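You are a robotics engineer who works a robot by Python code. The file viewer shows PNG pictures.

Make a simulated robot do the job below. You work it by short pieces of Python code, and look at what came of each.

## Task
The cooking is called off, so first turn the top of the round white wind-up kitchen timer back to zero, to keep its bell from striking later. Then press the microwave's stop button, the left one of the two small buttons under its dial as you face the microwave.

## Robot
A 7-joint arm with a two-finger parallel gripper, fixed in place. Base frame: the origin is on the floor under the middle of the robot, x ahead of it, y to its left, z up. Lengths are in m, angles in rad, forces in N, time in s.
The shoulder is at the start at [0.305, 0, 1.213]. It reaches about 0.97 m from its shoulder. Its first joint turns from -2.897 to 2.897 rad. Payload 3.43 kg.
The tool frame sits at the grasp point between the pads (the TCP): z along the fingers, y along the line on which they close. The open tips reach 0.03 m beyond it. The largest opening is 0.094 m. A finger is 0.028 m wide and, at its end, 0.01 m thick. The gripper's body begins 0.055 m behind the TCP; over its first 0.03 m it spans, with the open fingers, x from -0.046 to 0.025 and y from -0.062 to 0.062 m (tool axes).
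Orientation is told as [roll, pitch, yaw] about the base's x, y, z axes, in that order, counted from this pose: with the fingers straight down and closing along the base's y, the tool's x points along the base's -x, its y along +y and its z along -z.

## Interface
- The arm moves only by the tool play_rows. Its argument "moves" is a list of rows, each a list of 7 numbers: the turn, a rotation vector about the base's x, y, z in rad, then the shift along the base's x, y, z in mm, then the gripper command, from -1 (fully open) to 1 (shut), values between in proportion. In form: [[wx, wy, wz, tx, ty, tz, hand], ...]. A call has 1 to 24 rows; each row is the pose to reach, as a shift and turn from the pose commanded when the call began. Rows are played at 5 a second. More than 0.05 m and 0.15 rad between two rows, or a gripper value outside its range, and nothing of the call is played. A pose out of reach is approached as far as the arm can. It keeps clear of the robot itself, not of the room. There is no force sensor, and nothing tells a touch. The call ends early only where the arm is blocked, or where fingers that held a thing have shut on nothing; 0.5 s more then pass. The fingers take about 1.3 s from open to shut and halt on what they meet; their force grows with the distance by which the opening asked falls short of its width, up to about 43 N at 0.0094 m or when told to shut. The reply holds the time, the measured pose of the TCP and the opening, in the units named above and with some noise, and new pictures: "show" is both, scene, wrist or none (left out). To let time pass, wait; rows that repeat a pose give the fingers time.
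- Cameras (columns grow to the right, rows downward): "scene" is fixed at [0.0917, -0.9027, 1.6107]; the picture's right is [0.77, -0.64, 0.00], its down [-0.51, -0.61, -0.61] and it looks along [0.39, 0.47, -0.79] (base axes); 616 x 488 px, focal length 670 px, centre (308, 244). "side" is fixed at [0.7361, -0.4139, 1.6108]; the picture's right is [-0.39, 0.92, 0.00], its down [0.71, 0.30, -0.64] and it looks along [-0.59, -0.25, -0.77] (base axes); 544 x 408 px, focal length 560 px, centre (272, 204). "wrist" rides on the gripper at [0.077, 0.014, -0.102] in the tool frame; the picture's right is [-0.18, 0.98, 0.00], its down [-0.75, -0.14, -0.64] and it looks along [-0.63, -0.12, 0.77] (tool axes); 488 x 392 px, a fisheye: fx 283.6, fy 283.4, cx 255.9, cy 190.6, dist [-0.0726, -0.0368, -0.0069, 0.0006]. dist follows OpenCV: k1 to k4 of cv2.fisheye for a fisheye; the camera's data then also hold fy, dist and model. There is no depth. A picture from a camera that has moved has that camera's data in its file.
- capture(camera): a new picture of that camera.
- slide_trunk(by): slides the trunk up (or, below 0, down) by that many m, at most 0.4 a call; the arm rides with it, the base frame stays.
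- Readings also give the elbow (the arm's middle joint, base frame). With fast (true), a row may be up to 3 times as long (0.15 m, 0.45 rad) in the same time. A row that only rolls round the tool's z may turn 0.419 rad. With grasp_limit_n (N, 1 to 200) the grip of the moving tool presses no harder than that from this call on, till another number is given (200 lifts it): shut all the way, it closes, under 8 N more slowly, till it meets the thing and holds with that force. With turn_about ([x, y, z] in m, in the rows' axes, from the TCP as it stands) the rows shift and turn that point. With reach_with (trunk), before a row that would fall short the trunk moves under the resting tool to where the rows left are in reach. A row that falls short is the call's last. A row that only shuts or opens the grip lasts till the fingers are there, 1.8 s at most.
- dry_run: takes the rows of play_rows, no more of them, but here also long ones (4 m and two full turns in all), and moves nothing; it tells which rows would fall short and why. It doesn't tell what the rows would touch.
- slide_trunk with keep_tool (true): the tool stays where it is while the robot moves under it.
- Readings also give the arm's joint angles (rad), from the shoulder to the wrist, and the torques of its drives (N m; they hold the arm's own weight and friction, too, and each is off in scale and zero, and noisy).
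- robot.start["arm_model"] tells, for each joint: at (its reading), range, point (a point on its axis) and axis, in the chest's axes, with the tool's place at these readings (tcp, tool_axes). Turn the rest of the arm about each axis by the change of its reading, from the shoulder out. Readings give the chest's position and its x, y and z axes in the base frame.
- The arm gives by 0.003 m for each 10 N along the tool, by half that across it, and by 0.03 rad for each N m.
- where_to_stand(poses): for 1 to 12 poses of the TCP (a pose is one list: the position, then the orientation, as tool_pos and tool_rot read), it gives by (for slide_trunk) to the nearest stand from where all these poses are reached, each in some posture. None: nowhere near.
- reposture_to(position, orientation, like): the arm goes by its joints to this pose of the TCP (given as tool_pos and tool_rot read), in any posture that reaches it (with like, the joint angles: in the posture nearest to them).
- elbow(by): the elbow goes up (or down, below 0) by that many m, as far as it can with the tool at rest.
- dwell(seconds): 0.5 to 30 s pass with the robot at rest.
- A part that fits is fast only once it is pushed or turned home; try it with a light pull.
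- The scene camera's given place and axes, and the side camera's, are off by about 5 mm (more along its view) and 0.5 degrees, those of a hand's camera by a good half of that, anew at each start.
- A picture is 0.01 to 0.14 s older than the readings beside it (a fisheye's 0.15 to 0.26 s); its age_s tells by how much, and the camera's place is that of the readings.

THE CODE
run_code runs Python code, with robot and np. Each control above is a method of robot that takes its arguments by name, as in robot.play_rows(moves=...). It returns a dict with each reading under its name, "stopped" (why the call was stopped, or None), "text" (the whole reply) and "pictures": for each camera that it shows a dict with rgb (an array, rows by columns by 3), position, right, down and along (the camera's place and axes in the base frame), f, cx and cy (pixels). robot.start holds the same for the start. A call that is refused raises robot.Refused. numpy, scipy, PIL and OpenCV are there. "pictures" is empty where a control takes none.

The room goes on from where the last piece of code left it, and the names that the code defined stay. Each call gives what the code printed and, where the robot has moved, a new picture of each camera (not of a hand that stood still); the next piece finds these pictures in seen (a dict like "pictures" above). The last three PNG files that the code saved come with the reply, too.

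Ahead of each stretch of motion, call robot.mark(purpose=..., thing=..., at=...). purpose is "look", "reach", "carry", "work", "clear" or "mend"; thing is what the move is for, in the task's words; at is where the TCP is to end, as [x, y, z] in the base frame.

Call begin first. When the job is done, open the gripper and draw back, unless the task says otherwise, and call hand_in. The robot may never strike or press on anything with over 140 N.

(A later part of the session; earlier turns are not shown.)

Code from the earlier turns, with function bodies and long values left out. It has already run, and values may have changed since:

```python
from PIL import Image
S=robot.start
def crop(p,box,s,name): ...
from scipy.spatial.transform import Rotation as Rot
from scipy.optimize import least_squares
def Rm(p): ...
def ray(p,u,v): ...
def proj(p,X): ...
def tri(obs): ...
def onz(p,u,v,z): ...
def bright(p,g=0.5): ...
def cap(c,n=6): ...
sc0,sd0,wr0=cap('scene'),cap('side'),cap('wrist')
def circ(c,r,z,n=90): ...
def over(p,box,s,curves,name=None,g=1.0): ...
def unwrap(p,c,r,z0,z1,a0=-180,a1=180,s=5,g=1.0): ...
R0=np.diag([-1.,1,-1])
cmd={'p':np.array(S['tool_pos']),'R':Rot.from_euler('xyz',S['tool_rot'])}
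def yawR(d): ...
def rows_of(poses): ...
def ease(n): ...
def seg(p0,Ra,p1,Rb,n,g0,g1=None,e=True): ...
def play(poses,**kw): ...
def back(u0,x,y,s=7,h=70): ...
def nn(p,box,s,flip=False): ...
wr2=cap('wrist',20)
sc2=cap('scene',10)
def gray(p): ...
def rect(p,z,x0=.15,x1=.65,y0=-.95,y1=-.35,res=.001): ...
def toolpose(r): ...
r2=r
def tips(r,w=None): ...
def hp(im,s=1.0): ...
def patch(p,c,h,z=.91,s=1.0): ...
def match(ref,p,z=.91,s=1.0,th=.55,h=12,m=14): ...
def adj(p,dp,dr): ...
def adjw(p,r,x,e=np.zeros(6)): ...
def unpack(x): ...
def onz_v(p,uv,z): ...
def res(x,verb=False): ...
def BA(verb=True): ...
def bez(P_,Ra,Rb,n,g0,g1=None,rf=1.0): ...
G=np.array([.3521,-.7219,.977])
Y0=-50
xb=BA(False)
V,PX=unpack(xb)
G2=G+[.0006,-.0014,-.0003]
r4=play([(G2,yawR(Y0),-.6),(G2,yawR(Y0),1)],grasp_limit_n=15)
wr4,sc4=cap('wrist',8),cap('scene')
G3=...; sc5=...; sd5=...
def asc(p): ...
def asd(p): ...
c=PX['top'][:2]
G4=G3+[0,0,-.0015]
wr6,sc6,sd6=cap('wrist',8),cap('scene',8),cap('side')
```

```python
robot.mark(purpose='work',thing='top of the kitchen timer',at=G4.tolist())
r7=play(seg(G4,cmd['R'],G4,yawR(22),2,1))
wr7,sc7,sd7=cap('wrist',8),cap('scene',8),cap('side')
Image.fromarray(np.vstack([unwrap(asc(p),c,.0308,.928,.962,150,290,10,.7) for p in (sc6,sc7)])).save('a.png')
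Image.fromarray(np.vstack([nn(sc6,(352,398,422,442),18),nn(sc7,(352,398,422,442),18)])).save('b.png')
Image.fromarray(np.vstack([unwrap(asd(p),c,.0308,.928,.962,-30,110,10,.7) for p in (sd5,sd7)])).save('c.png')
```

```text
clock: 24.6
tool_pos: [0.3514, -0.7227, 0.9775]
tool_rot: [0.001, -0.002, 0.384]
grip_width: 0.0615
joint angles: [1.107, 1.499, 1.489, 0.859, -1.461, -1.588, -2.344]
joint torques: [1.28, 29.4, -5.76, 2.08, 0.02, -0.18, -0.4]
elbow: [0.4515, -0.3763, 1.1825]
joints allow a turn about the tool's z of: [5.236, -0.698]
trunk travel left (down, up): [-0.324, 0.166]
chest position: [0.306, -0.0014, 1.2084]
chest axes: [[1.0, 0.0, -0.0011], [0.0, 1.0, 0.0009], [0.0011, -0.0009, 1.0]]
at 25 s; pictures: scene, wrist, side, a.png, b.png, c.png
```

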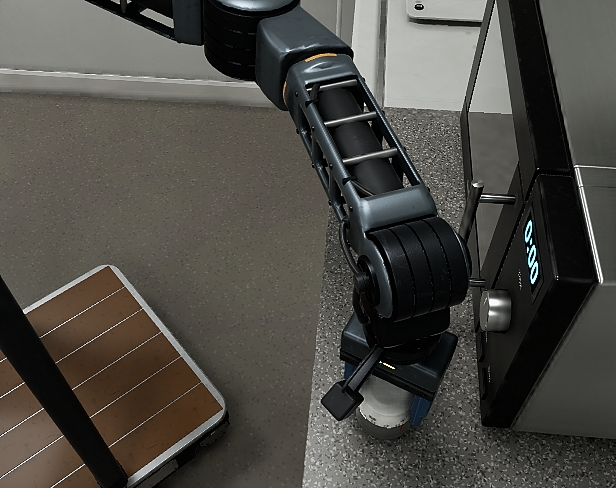

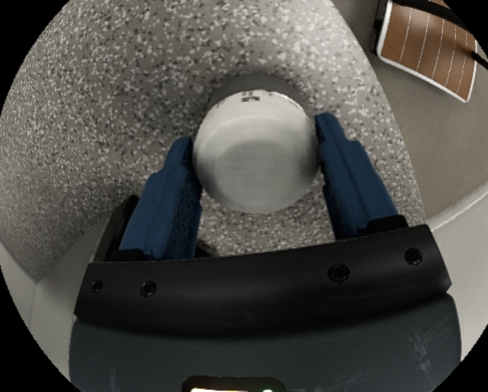

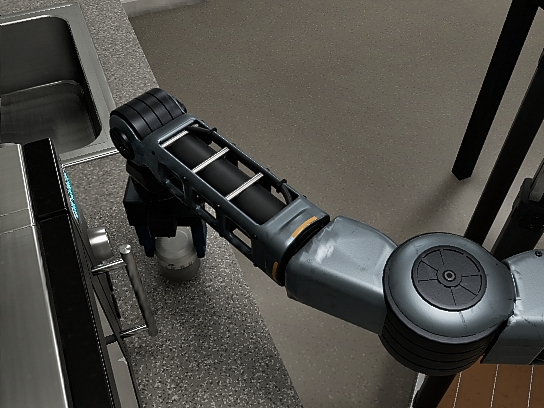

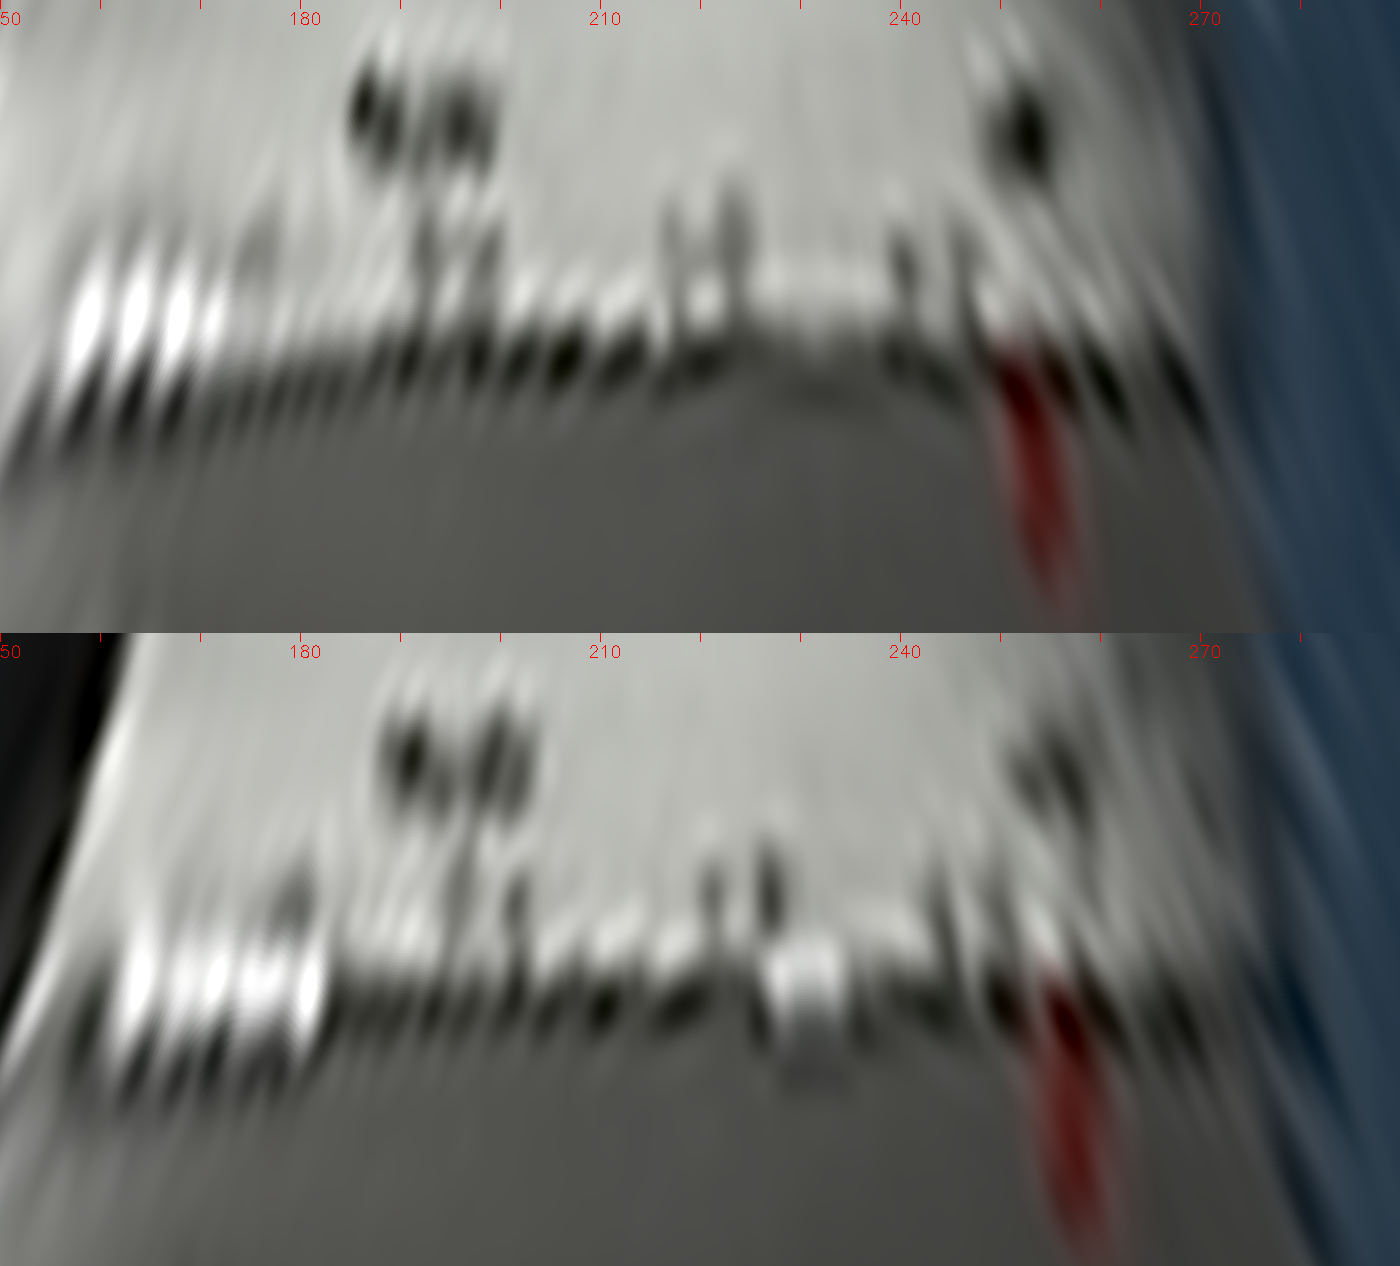

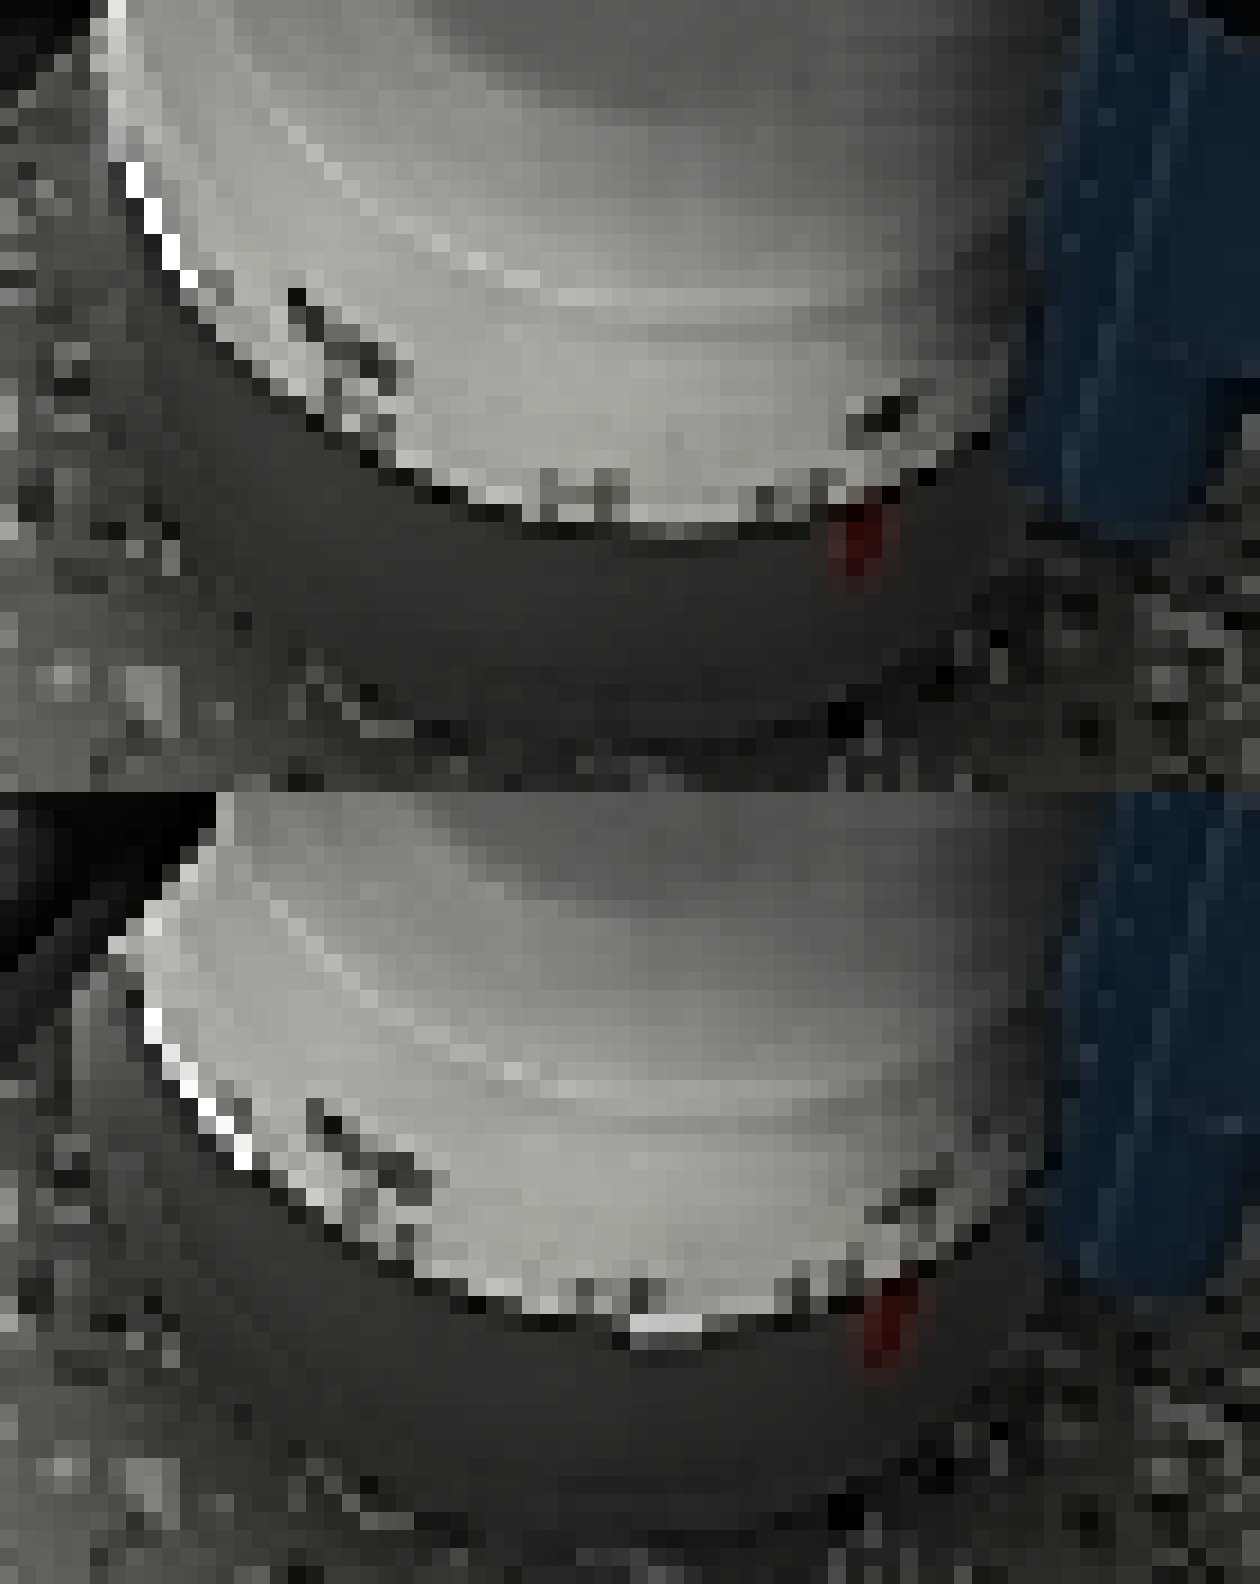

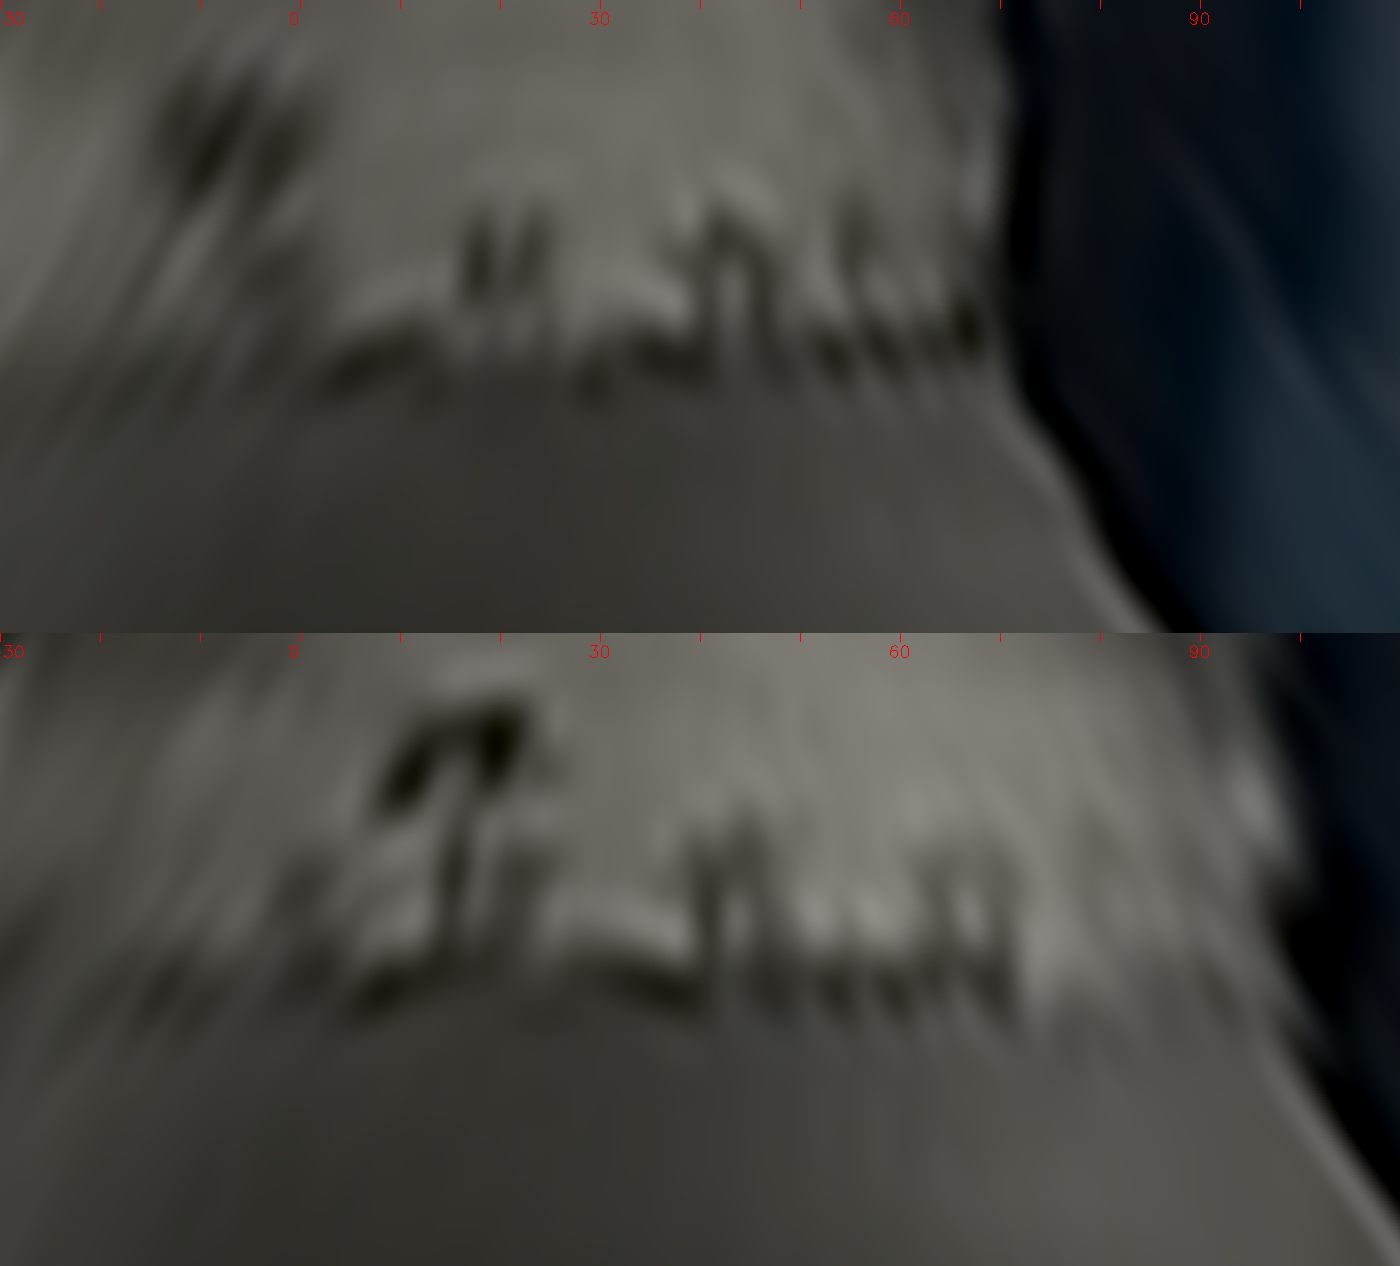

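```python
crop(bright(sc0,.45),(465,320,515,435),12,'a.png')
crop(bright(sd0,.45),(90,255,140,335),14,'b.png')
o1=over(wr0,(45,165,115,225),12,[],None,.4)[::-1,::-1]; o2=over(wr2,(305,190,375,250),12,[],None,.4)[::-1,::-1]
Image.fromarray(np.hstack([o1,o2])).save('c.png')
A_,B_,W0=V['sc'],V['sd'],V['w0']
print('top right front corner',tri([(A_,430+505/4-.5,160+470/4-.5),(B_,10+200/5-.5,130+42/5-.5)]))
print('bottom corner',tri([(A_,430+207/4-.5,160+1060/4-.5),(V['w2'],100+1058/5-.5,80+755/5-.5),(W0,306/5-.5,100+372/5-.5)]))
print('stop',tri([(A_,430+203/4-.5,160+745/4-.5),(B_,10+535/5-.5,130+885/5-.5),(W0,415/5-.5,100+508/5-.5)]))
print('start',tri([(A_,430+212/4-.5,160+895/4-.5),(B_,10+502/5-.5,130+755/5-.5),(W0,325/5-.5,100+455/5-.5)]))
print('dial',tri([(A_,430+218/4-.5,160+600/4-.5),(W0,251/5-.5,100+676/5-.5)]))
for z in (1.198,):
    a=onz(B_,10+200/5,130+42/5,z); b=onz(B_,10+470/5,130+1200/5,z); print(a,b,np.degrees(np.arctan2(*(b-a)[1::-1])))
    a=onz(A_,556,277,z); b=onz(A_,497,0,z); print(a,b,np.degrees(np.arctan2(*(b-a)[1::-1])))
```

```text
top right front corner (array([ 0.4188, -0.8017,  1.1952]), [array([0.3, 0. ]), array([0.2, 0. ])])
bottom corner (array([ 0.4179, -0.8014,  0.9254]), [array([ 0.5, -0.5]), array([ 0.3, -0.3]), array([-0.3, -0.5])])
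stop (array([ 0.4681, -0.7458,  0.9582]), [array([-0.5,  0.6]), array([-0.4, -0.6]), array([0.6, 0.3])])
start (array([ 0.4372, -0.7766,  0.9575]), [array([-0.3, -0.1]), array([-0.6, -0.7]), array([ 0.5, -0.1])])
dial (array([ 0.4393, -0.7484,  1.0648]), [array([-0.1,  0.2]), array([0. , 0.1])])
[ 0.4215 -0.7983  1.198 ] [ 0.6163 -0.6025  1.198 ] 45.13431893997607
[ 0.4166 -0.8024  1.198 ] [ 0.6619 -0.5365  1.198 ] 47.305946968989225
at 25 s; pictures: a.png, b.png, c.png
```

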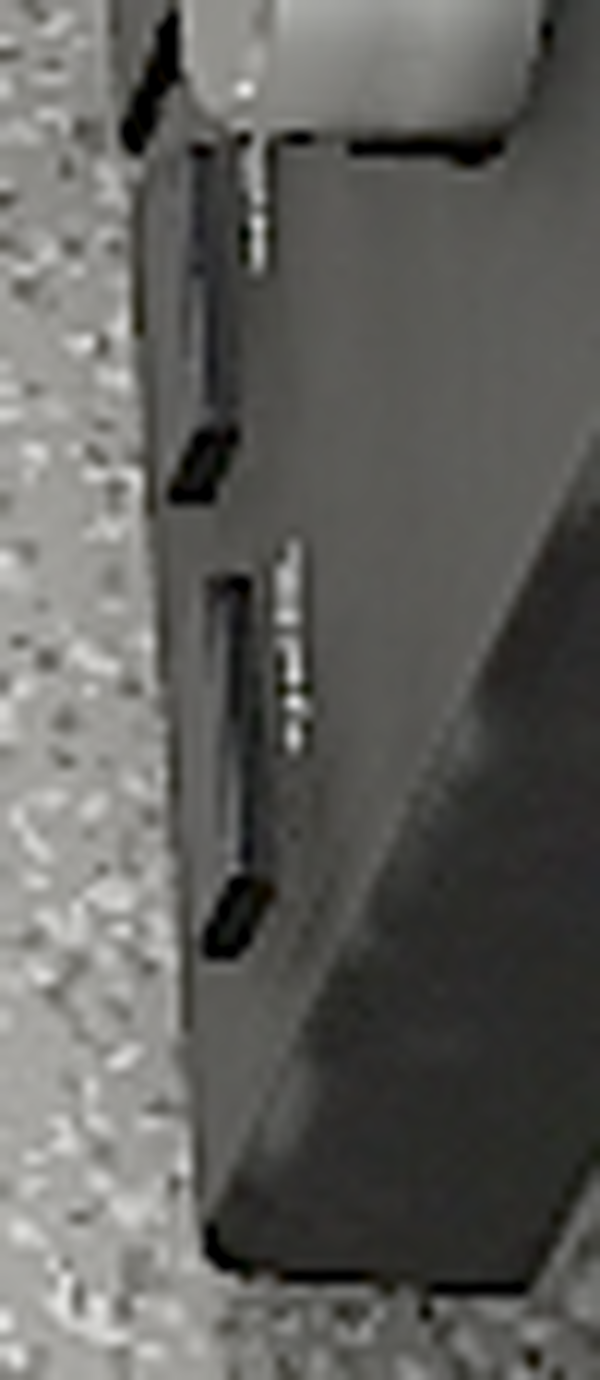

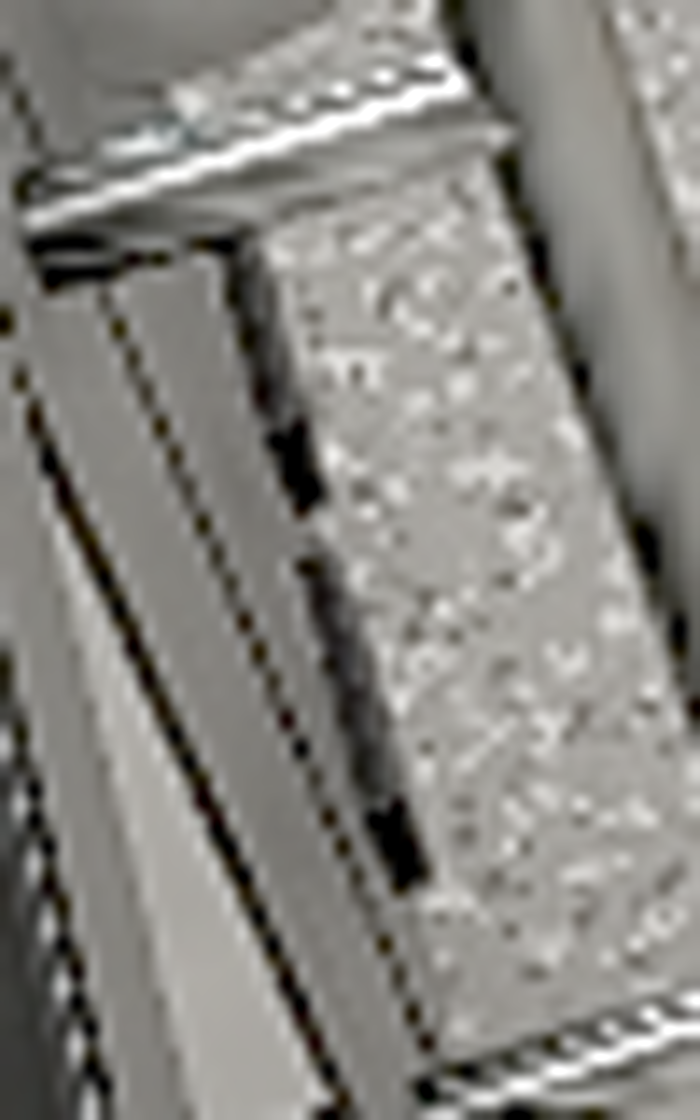

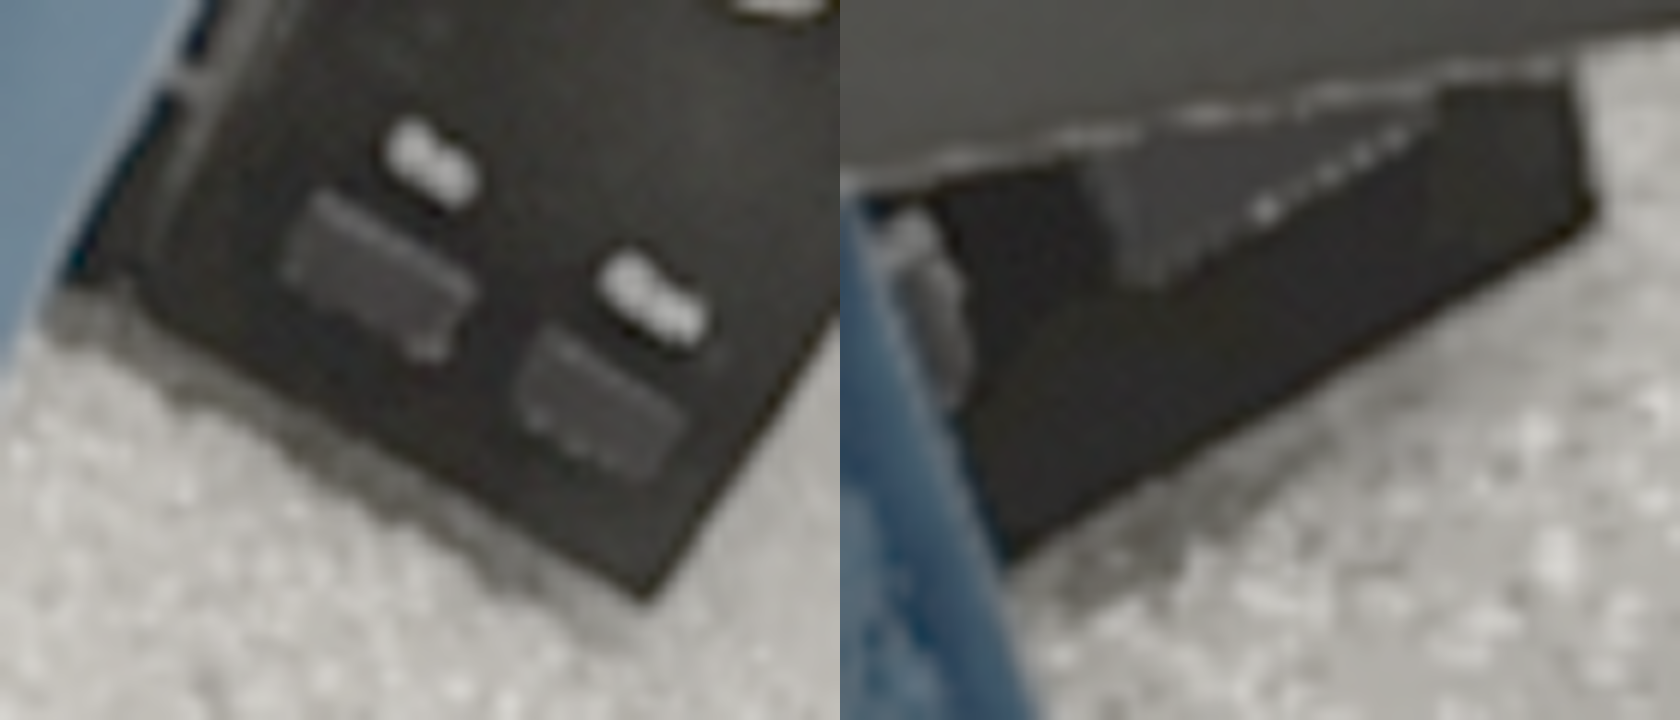

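```python
fa=lambda x,y:(465+x/12-.5,320+y/12-.5); fb=lambda x,y:(90+x/14-.5,255+y/14-.5); fw=lambda x,y:(115-x/12-.5,225-y/12-.5); fw2=lambda x,y:(375-(x-840)/12-.5,250-y/12-.5)
# (view, button(0 stop,1 start), left(+1)/right(-1), top(+1)/bottom(-1), back(1)/front(0), uv)
O=[(A_,0,-1,1,0,fa(200,428)),(A_,0,-1,1,1,fa(240,428)),(A_,0,-1,-1,0,fa(168,500)),(A_,0,-1,-1,1,fa(208,503)),(A_,0,1,1,0,fa(185,145)),(A_,0,1,1,1,fa(220,145)),
(A_,1,-1,1,0,fa(235,878)),(A_,1,-1,1,1,fa(275,880)),(A_,1,-1,-1,0,fa(200,958)),(A_,1,-1,-1,1,fa(238,960)),(A_,1,1,1,0,fa(215,577)),(A_,1,1,1,1,fa(252,577)),
(B_,0,1,1,1,fb(365,810)),(B_,0,1,1,0,fb(402,797)),(B_,0,1,-1,1,fb(397,893)),(B_,0,1,-1,0,fb(433,878)),(B_,0,-1,1,1,fb(297,565)),(B_,0,-1,1,0,fb(332,552)),
(B_,1,1,1,1,fb(268,432)),(B_,1,1,1,0,fb(302,418)),(B_,1,1,-1,1,fb(297,518)),(B_,1,1,-1,0,fb(330,503)),
(W0,0,1,1,0,fw(320,195)),(W0,0,1,-1,0,fw(278,272)),(W0,0,-1,1,0,fw(478,288)),(W0,0,-1,-1,0,fw(436,365)),
(W0,1,1,1,0,fw(550,328)),(W0,1,1,-1,0,fw(505,405)),(W0,1,-1,1,0,fw(692,415)),(W0,1,-1,-1,0,fw(648,487)),
(V['w2'],1,1,-1,0,fw2(1145,295)),(V['w2'],1,-1,-1,0,fw2(1442,118))]
def bpt(x,b,l,t,k):
    L=np.array([np.cos(x[3]),np.sin(x[3]),0]);N=np.array([-L[1],L[0],0])
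    return x[:3]+L*(l*x[4]/2-b*x[7])+np.array([0,0,t*x[5]/2])-N*k*x[6]
s=least_squares(lambda x:np.concatenate([proj(v,bpt(x,b,l,t,k))-uv for v,b,l,t,k,uv in O]),[.468,-.746,.958,.79,.03,.018,.004,.044],x_scale=.001)
print(s.x,np.degrees(s.x[3]),np.abs(s.fun).max(),s.fun.std())
Bc=s.x[:3].copy(); ang=np.radians(45.2); L=np.array([np.cos(ang),np.sin(ang),0]);N=np.array([-L[1],L[0],0]);Z=np.array([0,0,1.])
loc=lambda X:(np.asarray(X)-Bc)@np.array([L,N,Z]).T
print('timer',loc(PX['top']),'handle',loc(PX['htop']),loc(PX['hbot']),'dial',loc([.4393,-.7484,1.0648]))
# hand model (tool frame) drawn over the start pictures
def boxe(x0,x1,y0,y1,z0,z1,n=8):
    o=[];t=np.linspace(0,1,n)
    for a in(0,1):
        for b in(0,1):
            o+=[[x0+(x1-x0)*u,(y0,y1)[a],(z0,z1)[b]] for u in t]+[[(x0,x1)[a],y0+(y1-y0)*u,(z0,z1)[b]] for u in t]+[[(x0,x1)[a],(y0,y1)[b],z0+(z1-z0)*u] for u in t]
    return np.array(o)
def hand(w,n=8): return {'f1':boxe(-.014,.014,w/2,w/2+.014,-.055,.03,n),'f2':boxe(-.014,.014,-w/2-.014,-w/2,-.055,.03,n),'body':boxe(-.025,.025,-.05,.05,-.10,-.055,n),'motor':boxe(-.046,-.02,-.016,.016,-.115,-.07,n),'cam':boxe(.065,.108,-.004,.034,-.135,-.092,n)}
def world(h,p,R): return {k:p+v@R.T for k,v in h.items()}
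H=world(hand(.094),*toolpose(S))
over(A_,(0,0,260,170),5,list(H.values()),'a.png',.5);over(B_,(340,50,500,240),5,list(H.values()),'b.png',.5)
H=world(hand(.094),*toolpose(r2)); over(asc(sc2),(240,150,440,400),4,list(H.values()),'c.png',.5);
```

```text
[ 0.4673 -0.7453  0.9583  0.7853  0.0289  0.0155  0.0034  0.0441] 44.99618592678623 0.9170048076631474 0.32083166865680623
timer [-0.0639  0.0982  0.0112] handle [0.0616 0.0347 0.1898] [0.0613 0.0339 0.0095] dial [-0.0219  0.0176  0.1065]
at 25 s; pictures: a.png, b.png, c.png
```

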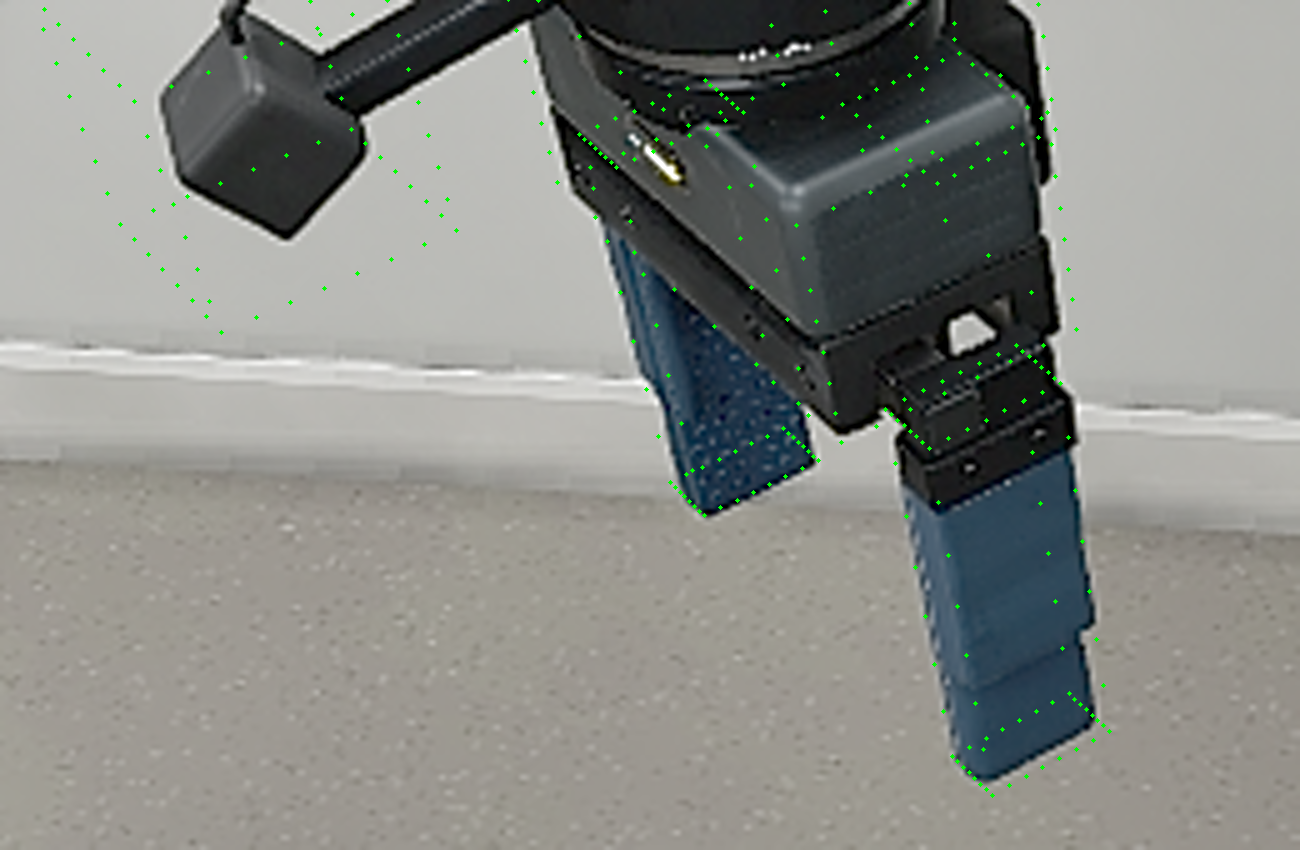

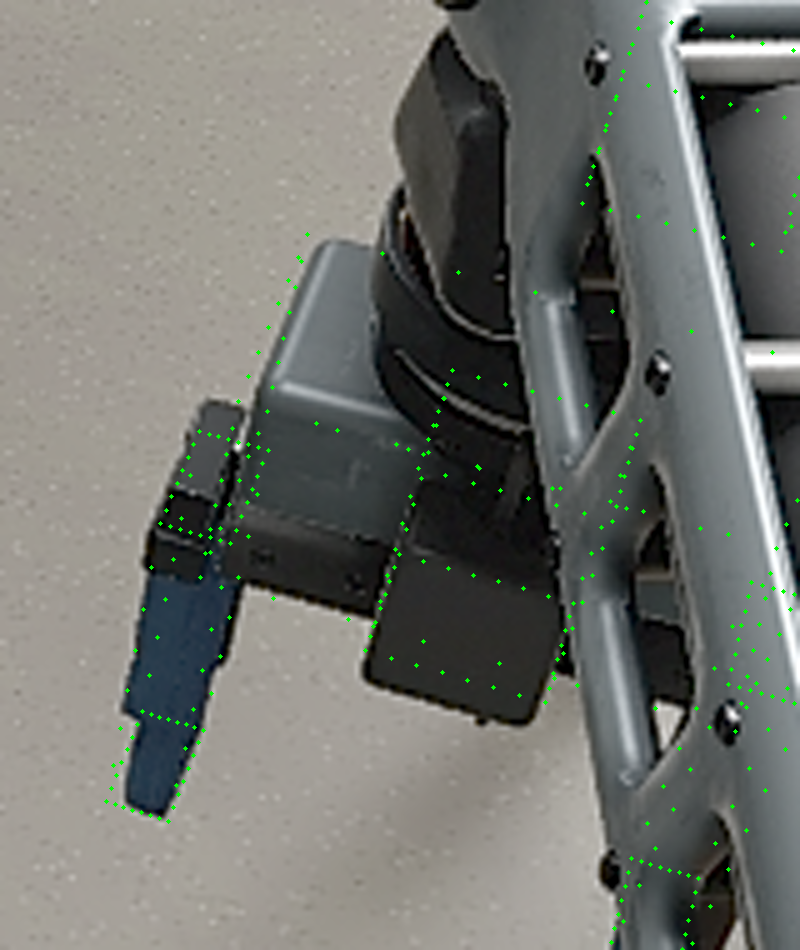

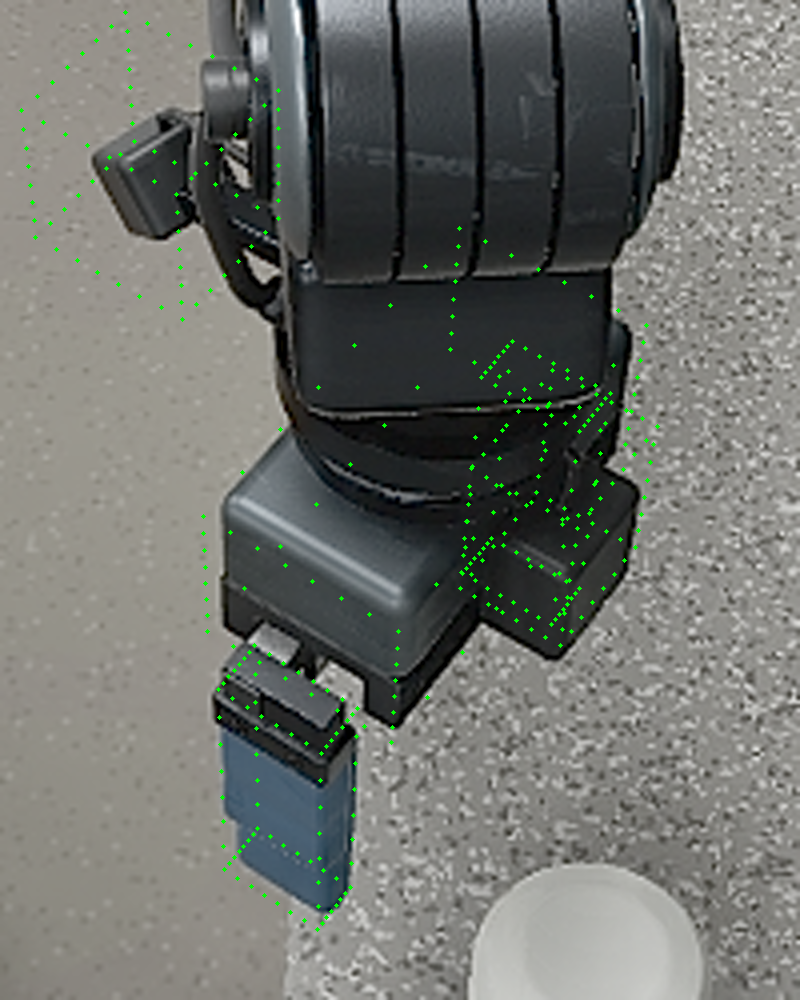

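```python
ang=np.radians(45.0); L=np.array([np.cos(ang),np.sin(ang),0]);N=np.array([-L[1],L[0],0])
def hand(w,n=14): return {'f1':boxe(-.014,.014,w/2,w/2+.014,-.055,.03,n),'f2':boxe(-.014,.014,-w/2-.014,-w/2,-.055,.03,n),'body':boxe(-.025,.025,-.051,.051,-.10,-.055,n),'motor':boxe(-.046,-.02,-.017,.017,-.11,-.057,n),'cam':boxe(.065,.108,-.004,.034,-.135,-.092,n),'wrist':boxe(-.045,.045,-.045,.045,-.24,-.12,n)}
def dcyl(X,c,r,z0,z1):
    a=np.hypot(X[:,0]-c[0],X[:,1]-c[1])-r; b=np.maximum(z0-X[:,2],X[:,2]-z1)
    return np.where((a<0)&(b<0),np.maximum(a,b),np.hypot(np.maximum(a,0),np.maximum(b,0)))
def clear(p,R,w):
    H=world(hand(w),p,R.as_matrix()@R0); o={}
    for k,X in H.items():
        l=loc(X)
        d={'timer':dcyl(X,c,.032,.9,.97),'handle':dcyl(X,PX['htop'],.007,.962,1.15),'face':l[:,1],'dial':dcyl(l[:,[0,2,1]],(-.022,.1065),.02,-.01,.018),'counter':X[:,2]-.909}
        for n,v in d.items():
            if n not in o or v.min()*1000<o[n][0]: o[n]=(int(v.min()*1000),k)
    return o
tilt=47
RB=yawR(-45)*Rot.from_euler('y',-tilt,degrees=True); MB=RB.as_matrix()@R0; print(MB.T)
edge=np.array([-.0132,0,.03])
def tcp_for(d,dl=0,dz=0): return Bc+N*d+L*dl+Z*dz-MB@edge
pre=tcp_for(.018); print(pre,tcp_for(0))
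g_open=-.72
lift=[(G4,cmd['R'],g_open),(G4+[0,0,.012],cmd['R'],g_open),(G4+[0,0,.034],yawR(19),g_open)]
p0=lift[-1][0]
arc=bez([p0,p0+[0,0,.045]+L*.01,pre+N*.035+Z*.055,pre],lift[-1][1],RB,13,g_open,g_open,rf=.95)
arc=[(p,R,float(np.interp(i,[0,7],[g_open,1]))) for i,(p,R,g) in enumerate(arc)]
path=lift+arc
for i,(p,R,g) in enumerate(path):
    gl=path[max(0,i-4)][2]
    print(i,p,round(g,2),round((R*path[max(i-1,0)][1].inv()).magnitude(),3),clear(p,R,.047*(1-gl)))
print(clear(tcp_for(-.003),RB,0))
print(robot.dry_run(moves=rows_of(path+[(tcp_for(-.006),RB,1)]))['text'])
```

```text
[[-0.4822  0.4822 -0.7314]
 [ 0.7071  0.7071  0.    ]
 [ 0.5171 -0.5171 -0.682 ]]
[ 0.4326 -0.7107  0.9691] [ 0.4454 -0.7234  0.9691]
0 [ 0.3527 -0.7233  0.9742] -0.72 0.0 {'timer': (6, 'f1'), 'handle': (87, 'motor'), 'face': (37, 'wrist'), 'dial': (24, 'wrist'), 'counter': (35, 'f1')}
1 [ 0.3527 -0.7233  0.9862] -0.72 0.0 {'timer': (6, 'f1'), 'handle': (87, 'motor'), 'face': (37, 'wrist'), 'dial': (29, 'body'), 'counter': (47, 'f1')}
2 [ 0.3527 -0.7233  1.0082] -0.72 0.052 {'timer': (10, 'f1'), 'handle': (88, 'motor'), 'face': (36, 'wrist'), 'dial': (31, 'body'), 'counter': (69, 'f1')}
3 [ 0.3539 -0.7222  1.0139] -0.72 0.065 {'timer': (14, 'f1'), 'handle': (88, 'motor'), 'face': (39, 'wrist'), 'dial': (35, 'body'), 'counter': (73, 'f1')}
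4 [ 0.3562 -0.7204  1.02  ] -0.47 0.086 {'timer': (18, 'f1'), 'handle': (87, 'motor'), 'face': (40, 'f2'), 'dial': (40, 'body'), 'counter': (77, 'f1')}
5 [ 0.36   -0.7177  1.0255] -0.23 0.104 {'timer': (22, 'f1'), 'handle': (85, 'motor'), 'face': (39, 'f2'), 'dial': (45, 'body'), 'counter': (80, 'f1')}
6 [ 0.3655 -0.7144  1.0292] 0.02 0.12 {'timer': (26, 'f1'), 'handle': (82, 'motor'), 'face': (38, 'f2'), 'dial': (47, 'motor'), 'counter': (82, 'f1')}
7 [ 0.3728 -0.7105  1.0303] 0.26 0.131 {'timer': (30, 'f1'), 'handle': (78, 'motor'), 'face': (37, 'f2'), 'dial': (47, 'f2'), 'counter': (82, 'f1')}
8 [ 0.3814 -0.7068  1.0283] 0.51 0.139 {'timer': (29, 'f2'), 'handle': (65, 'f1'), 'face': (39, 'f2'), 'dial': (44, 'f2'), 'counter': (80, 'f1')}
9 [ 0.3908 -0.7036  1.0233] 0.75 0.141 {'timer': (23, 'f2'), 'handle': (50, 'f1'), 'face': (39, 'f2'), 'dial': (43, 'f2'), 'counter': (76, 'f1')}
10 [ 0.4005 -0.7016  1.0156] 1.0 0.139 {'timer': (17, 'f2'), 'handle': (38, 'f1'), 'face': (38, 'f2'), 'dial': (44, 'f2'), 'counter': (70, 'f1')}
11 [ 0.4096 -0.7012  1.0061] 1.0 0.131 {'timer': (16, 'f2'), 'handle': (31, 'f1'), 'face': (35, 'f2'), 'dial': (46, 'f2'), 'counter': (62, 'f1')}
12 [ 0.4175 -0.7023  0.9958] 1.0 0.12 {'timer': (17, 'f2'), 'handle': (30, 'f1'), 'face': (31, 'f2'), 'dial': (48, 'motor'), 'counter': (53, 'f1')}
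13 [ 0.4241 -0.7046  0.9856] 1.0 0.104 {'timer': (20, 'f2'), 'handle': (35, 'f1'), 'face': (27, 'f2'), 'dial': (47, 'motor'), 'counter': (44, 'f1')}
14 [ 0.4291 -0.7076  0.9765] 1.0 0.08 {'timer': (24, 'f2'), 'handle': (36, 'body'), 'face': (22, 'f1'), 'dial': (45, 'motor'), 'counter': (36, 'f1')}
15 [ 0.4326 -0.7107  0.9691] 1.0 0.0 {'timer': (18, 'body'), 'handle': (31, 'body'), 'face': (17, 'f1'), 'dial': (41, 'motor'), 'counter': (29, 'f1')}
{'timer': (18, 'body'), 'handle': (12, 'body'), 'face': (-3, 'f2'), 'dial': (20, 'motor'), 'counter': (29, 'f1')}
every row is in reach
at 25 s; pictures: scene, wrist, side
```

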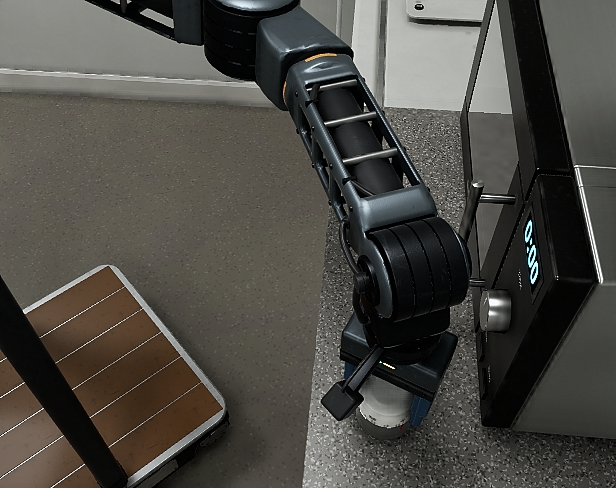

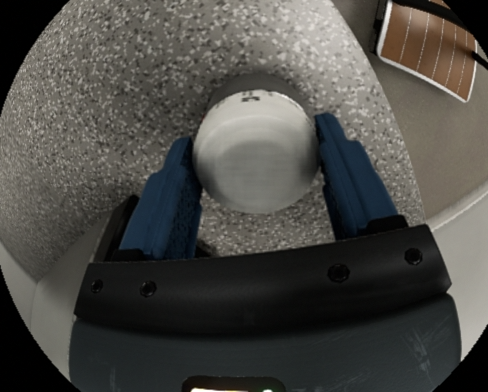

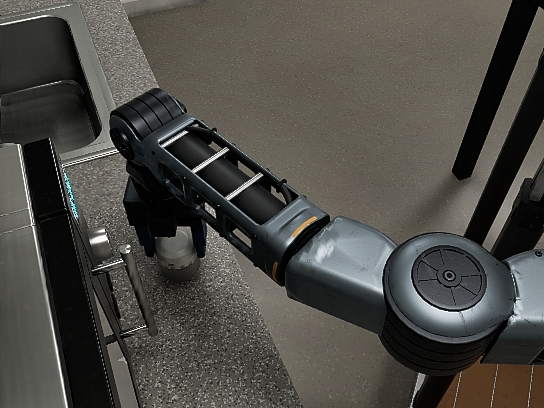

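```python
robot.mark(purpose='clear',thing='top of the kitchen timer',at=lift[-1][0].tolist())
r8=play(lift)
sc8=cap('scene',6)
if r8['stopped'] is None and r8['grip_width']>.074:
    robot.mark(purpose='reach',thing="microwave's stop button",at=pre.tolist())
    r9=play(arc)
    wr9,sc9,sd9=cap('wrist',10),cap('scene',8),cap('side',8)
    aw=lambda p,r:adjw(p,r,xb[12:18])
    bb=np.array([bpt(s.x,b,l,t,0) for b in(0,1) for l in(-1,1) for t in(-1,1)])
    p_,R_=toolpose(r9); print('edge in button frame',loc(p_+R_@edge))
    o=over(aw(wr9,r9),(130,50,390,260),5,list(bb),None,.45); Image.fromarray(o[::-1,::-1]).save('a.png')
    over(asc(sc9),(340,290,530,450),6,list(bb),'b.png',.5)
    Image.fromarray(np.vstack([unwrap(asc(p),c,.0308,.928,.962,150,290,10,.7) for p in (sc8,sc9)])).save('c.png')
```

```text
clock: 26.3
tool_pos: [0.3522, -0.7217, 1.0097]
tool_rot: [0.006, -0.003, 0.331]
grip_width: 0.0815
joint angles: [1.101, 1.536, 1.478, 0.873, -1.484, -1.623, -2.302]
joint torques: [1.61, 35.52, -7.19, 2.28, 0.01, -0.27, -0.26]
elbow: [0.4507, -0.3753, 1.2009]
joints allow a turn about the tool's z of: [5.236, -0.698]
trunk travel left (down, up): [-0.324, 0.166]
chest position: [0.3061, -0.0026, 1.2112]
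chest axes: [[1.0, 0.0, -0.0012], [0.0, 1.0, 0.0012], [0.0012, -0.0012, 1.0]]
clock: 29.5
tool_pos: [0.4322, -0.7102, 0.9723]
tool_rot: [0.005, -0.822, -0.788]
grip_width: 0.0393
joint angles: [0.883, 1.646, 1.92, 1.496, -0.824, -1.339, -1.817]
joint torques: [0.22, 31.0, -8.59, -0.16, 0.61, -0.49, -0.33]
elbow: [0.534, -0.3317, 1.2252]
joints allow a turn about the tool's z of: [5.061, -2.269]
trunk travel left (down, up): [-0.328, 0.162]
chest position: [0.3061, -0.0019, 1.2094]
chest axes: [[1.0, 0.0, -0.0013], [0.0, 1.0, 0.001], [0.0013, -0.001, 1.0]]
edge in button frame [0.0001 0.0186 0.0032]
at 30 s; pictures: scene, wrist, side, a.png, b.png, c.png
```

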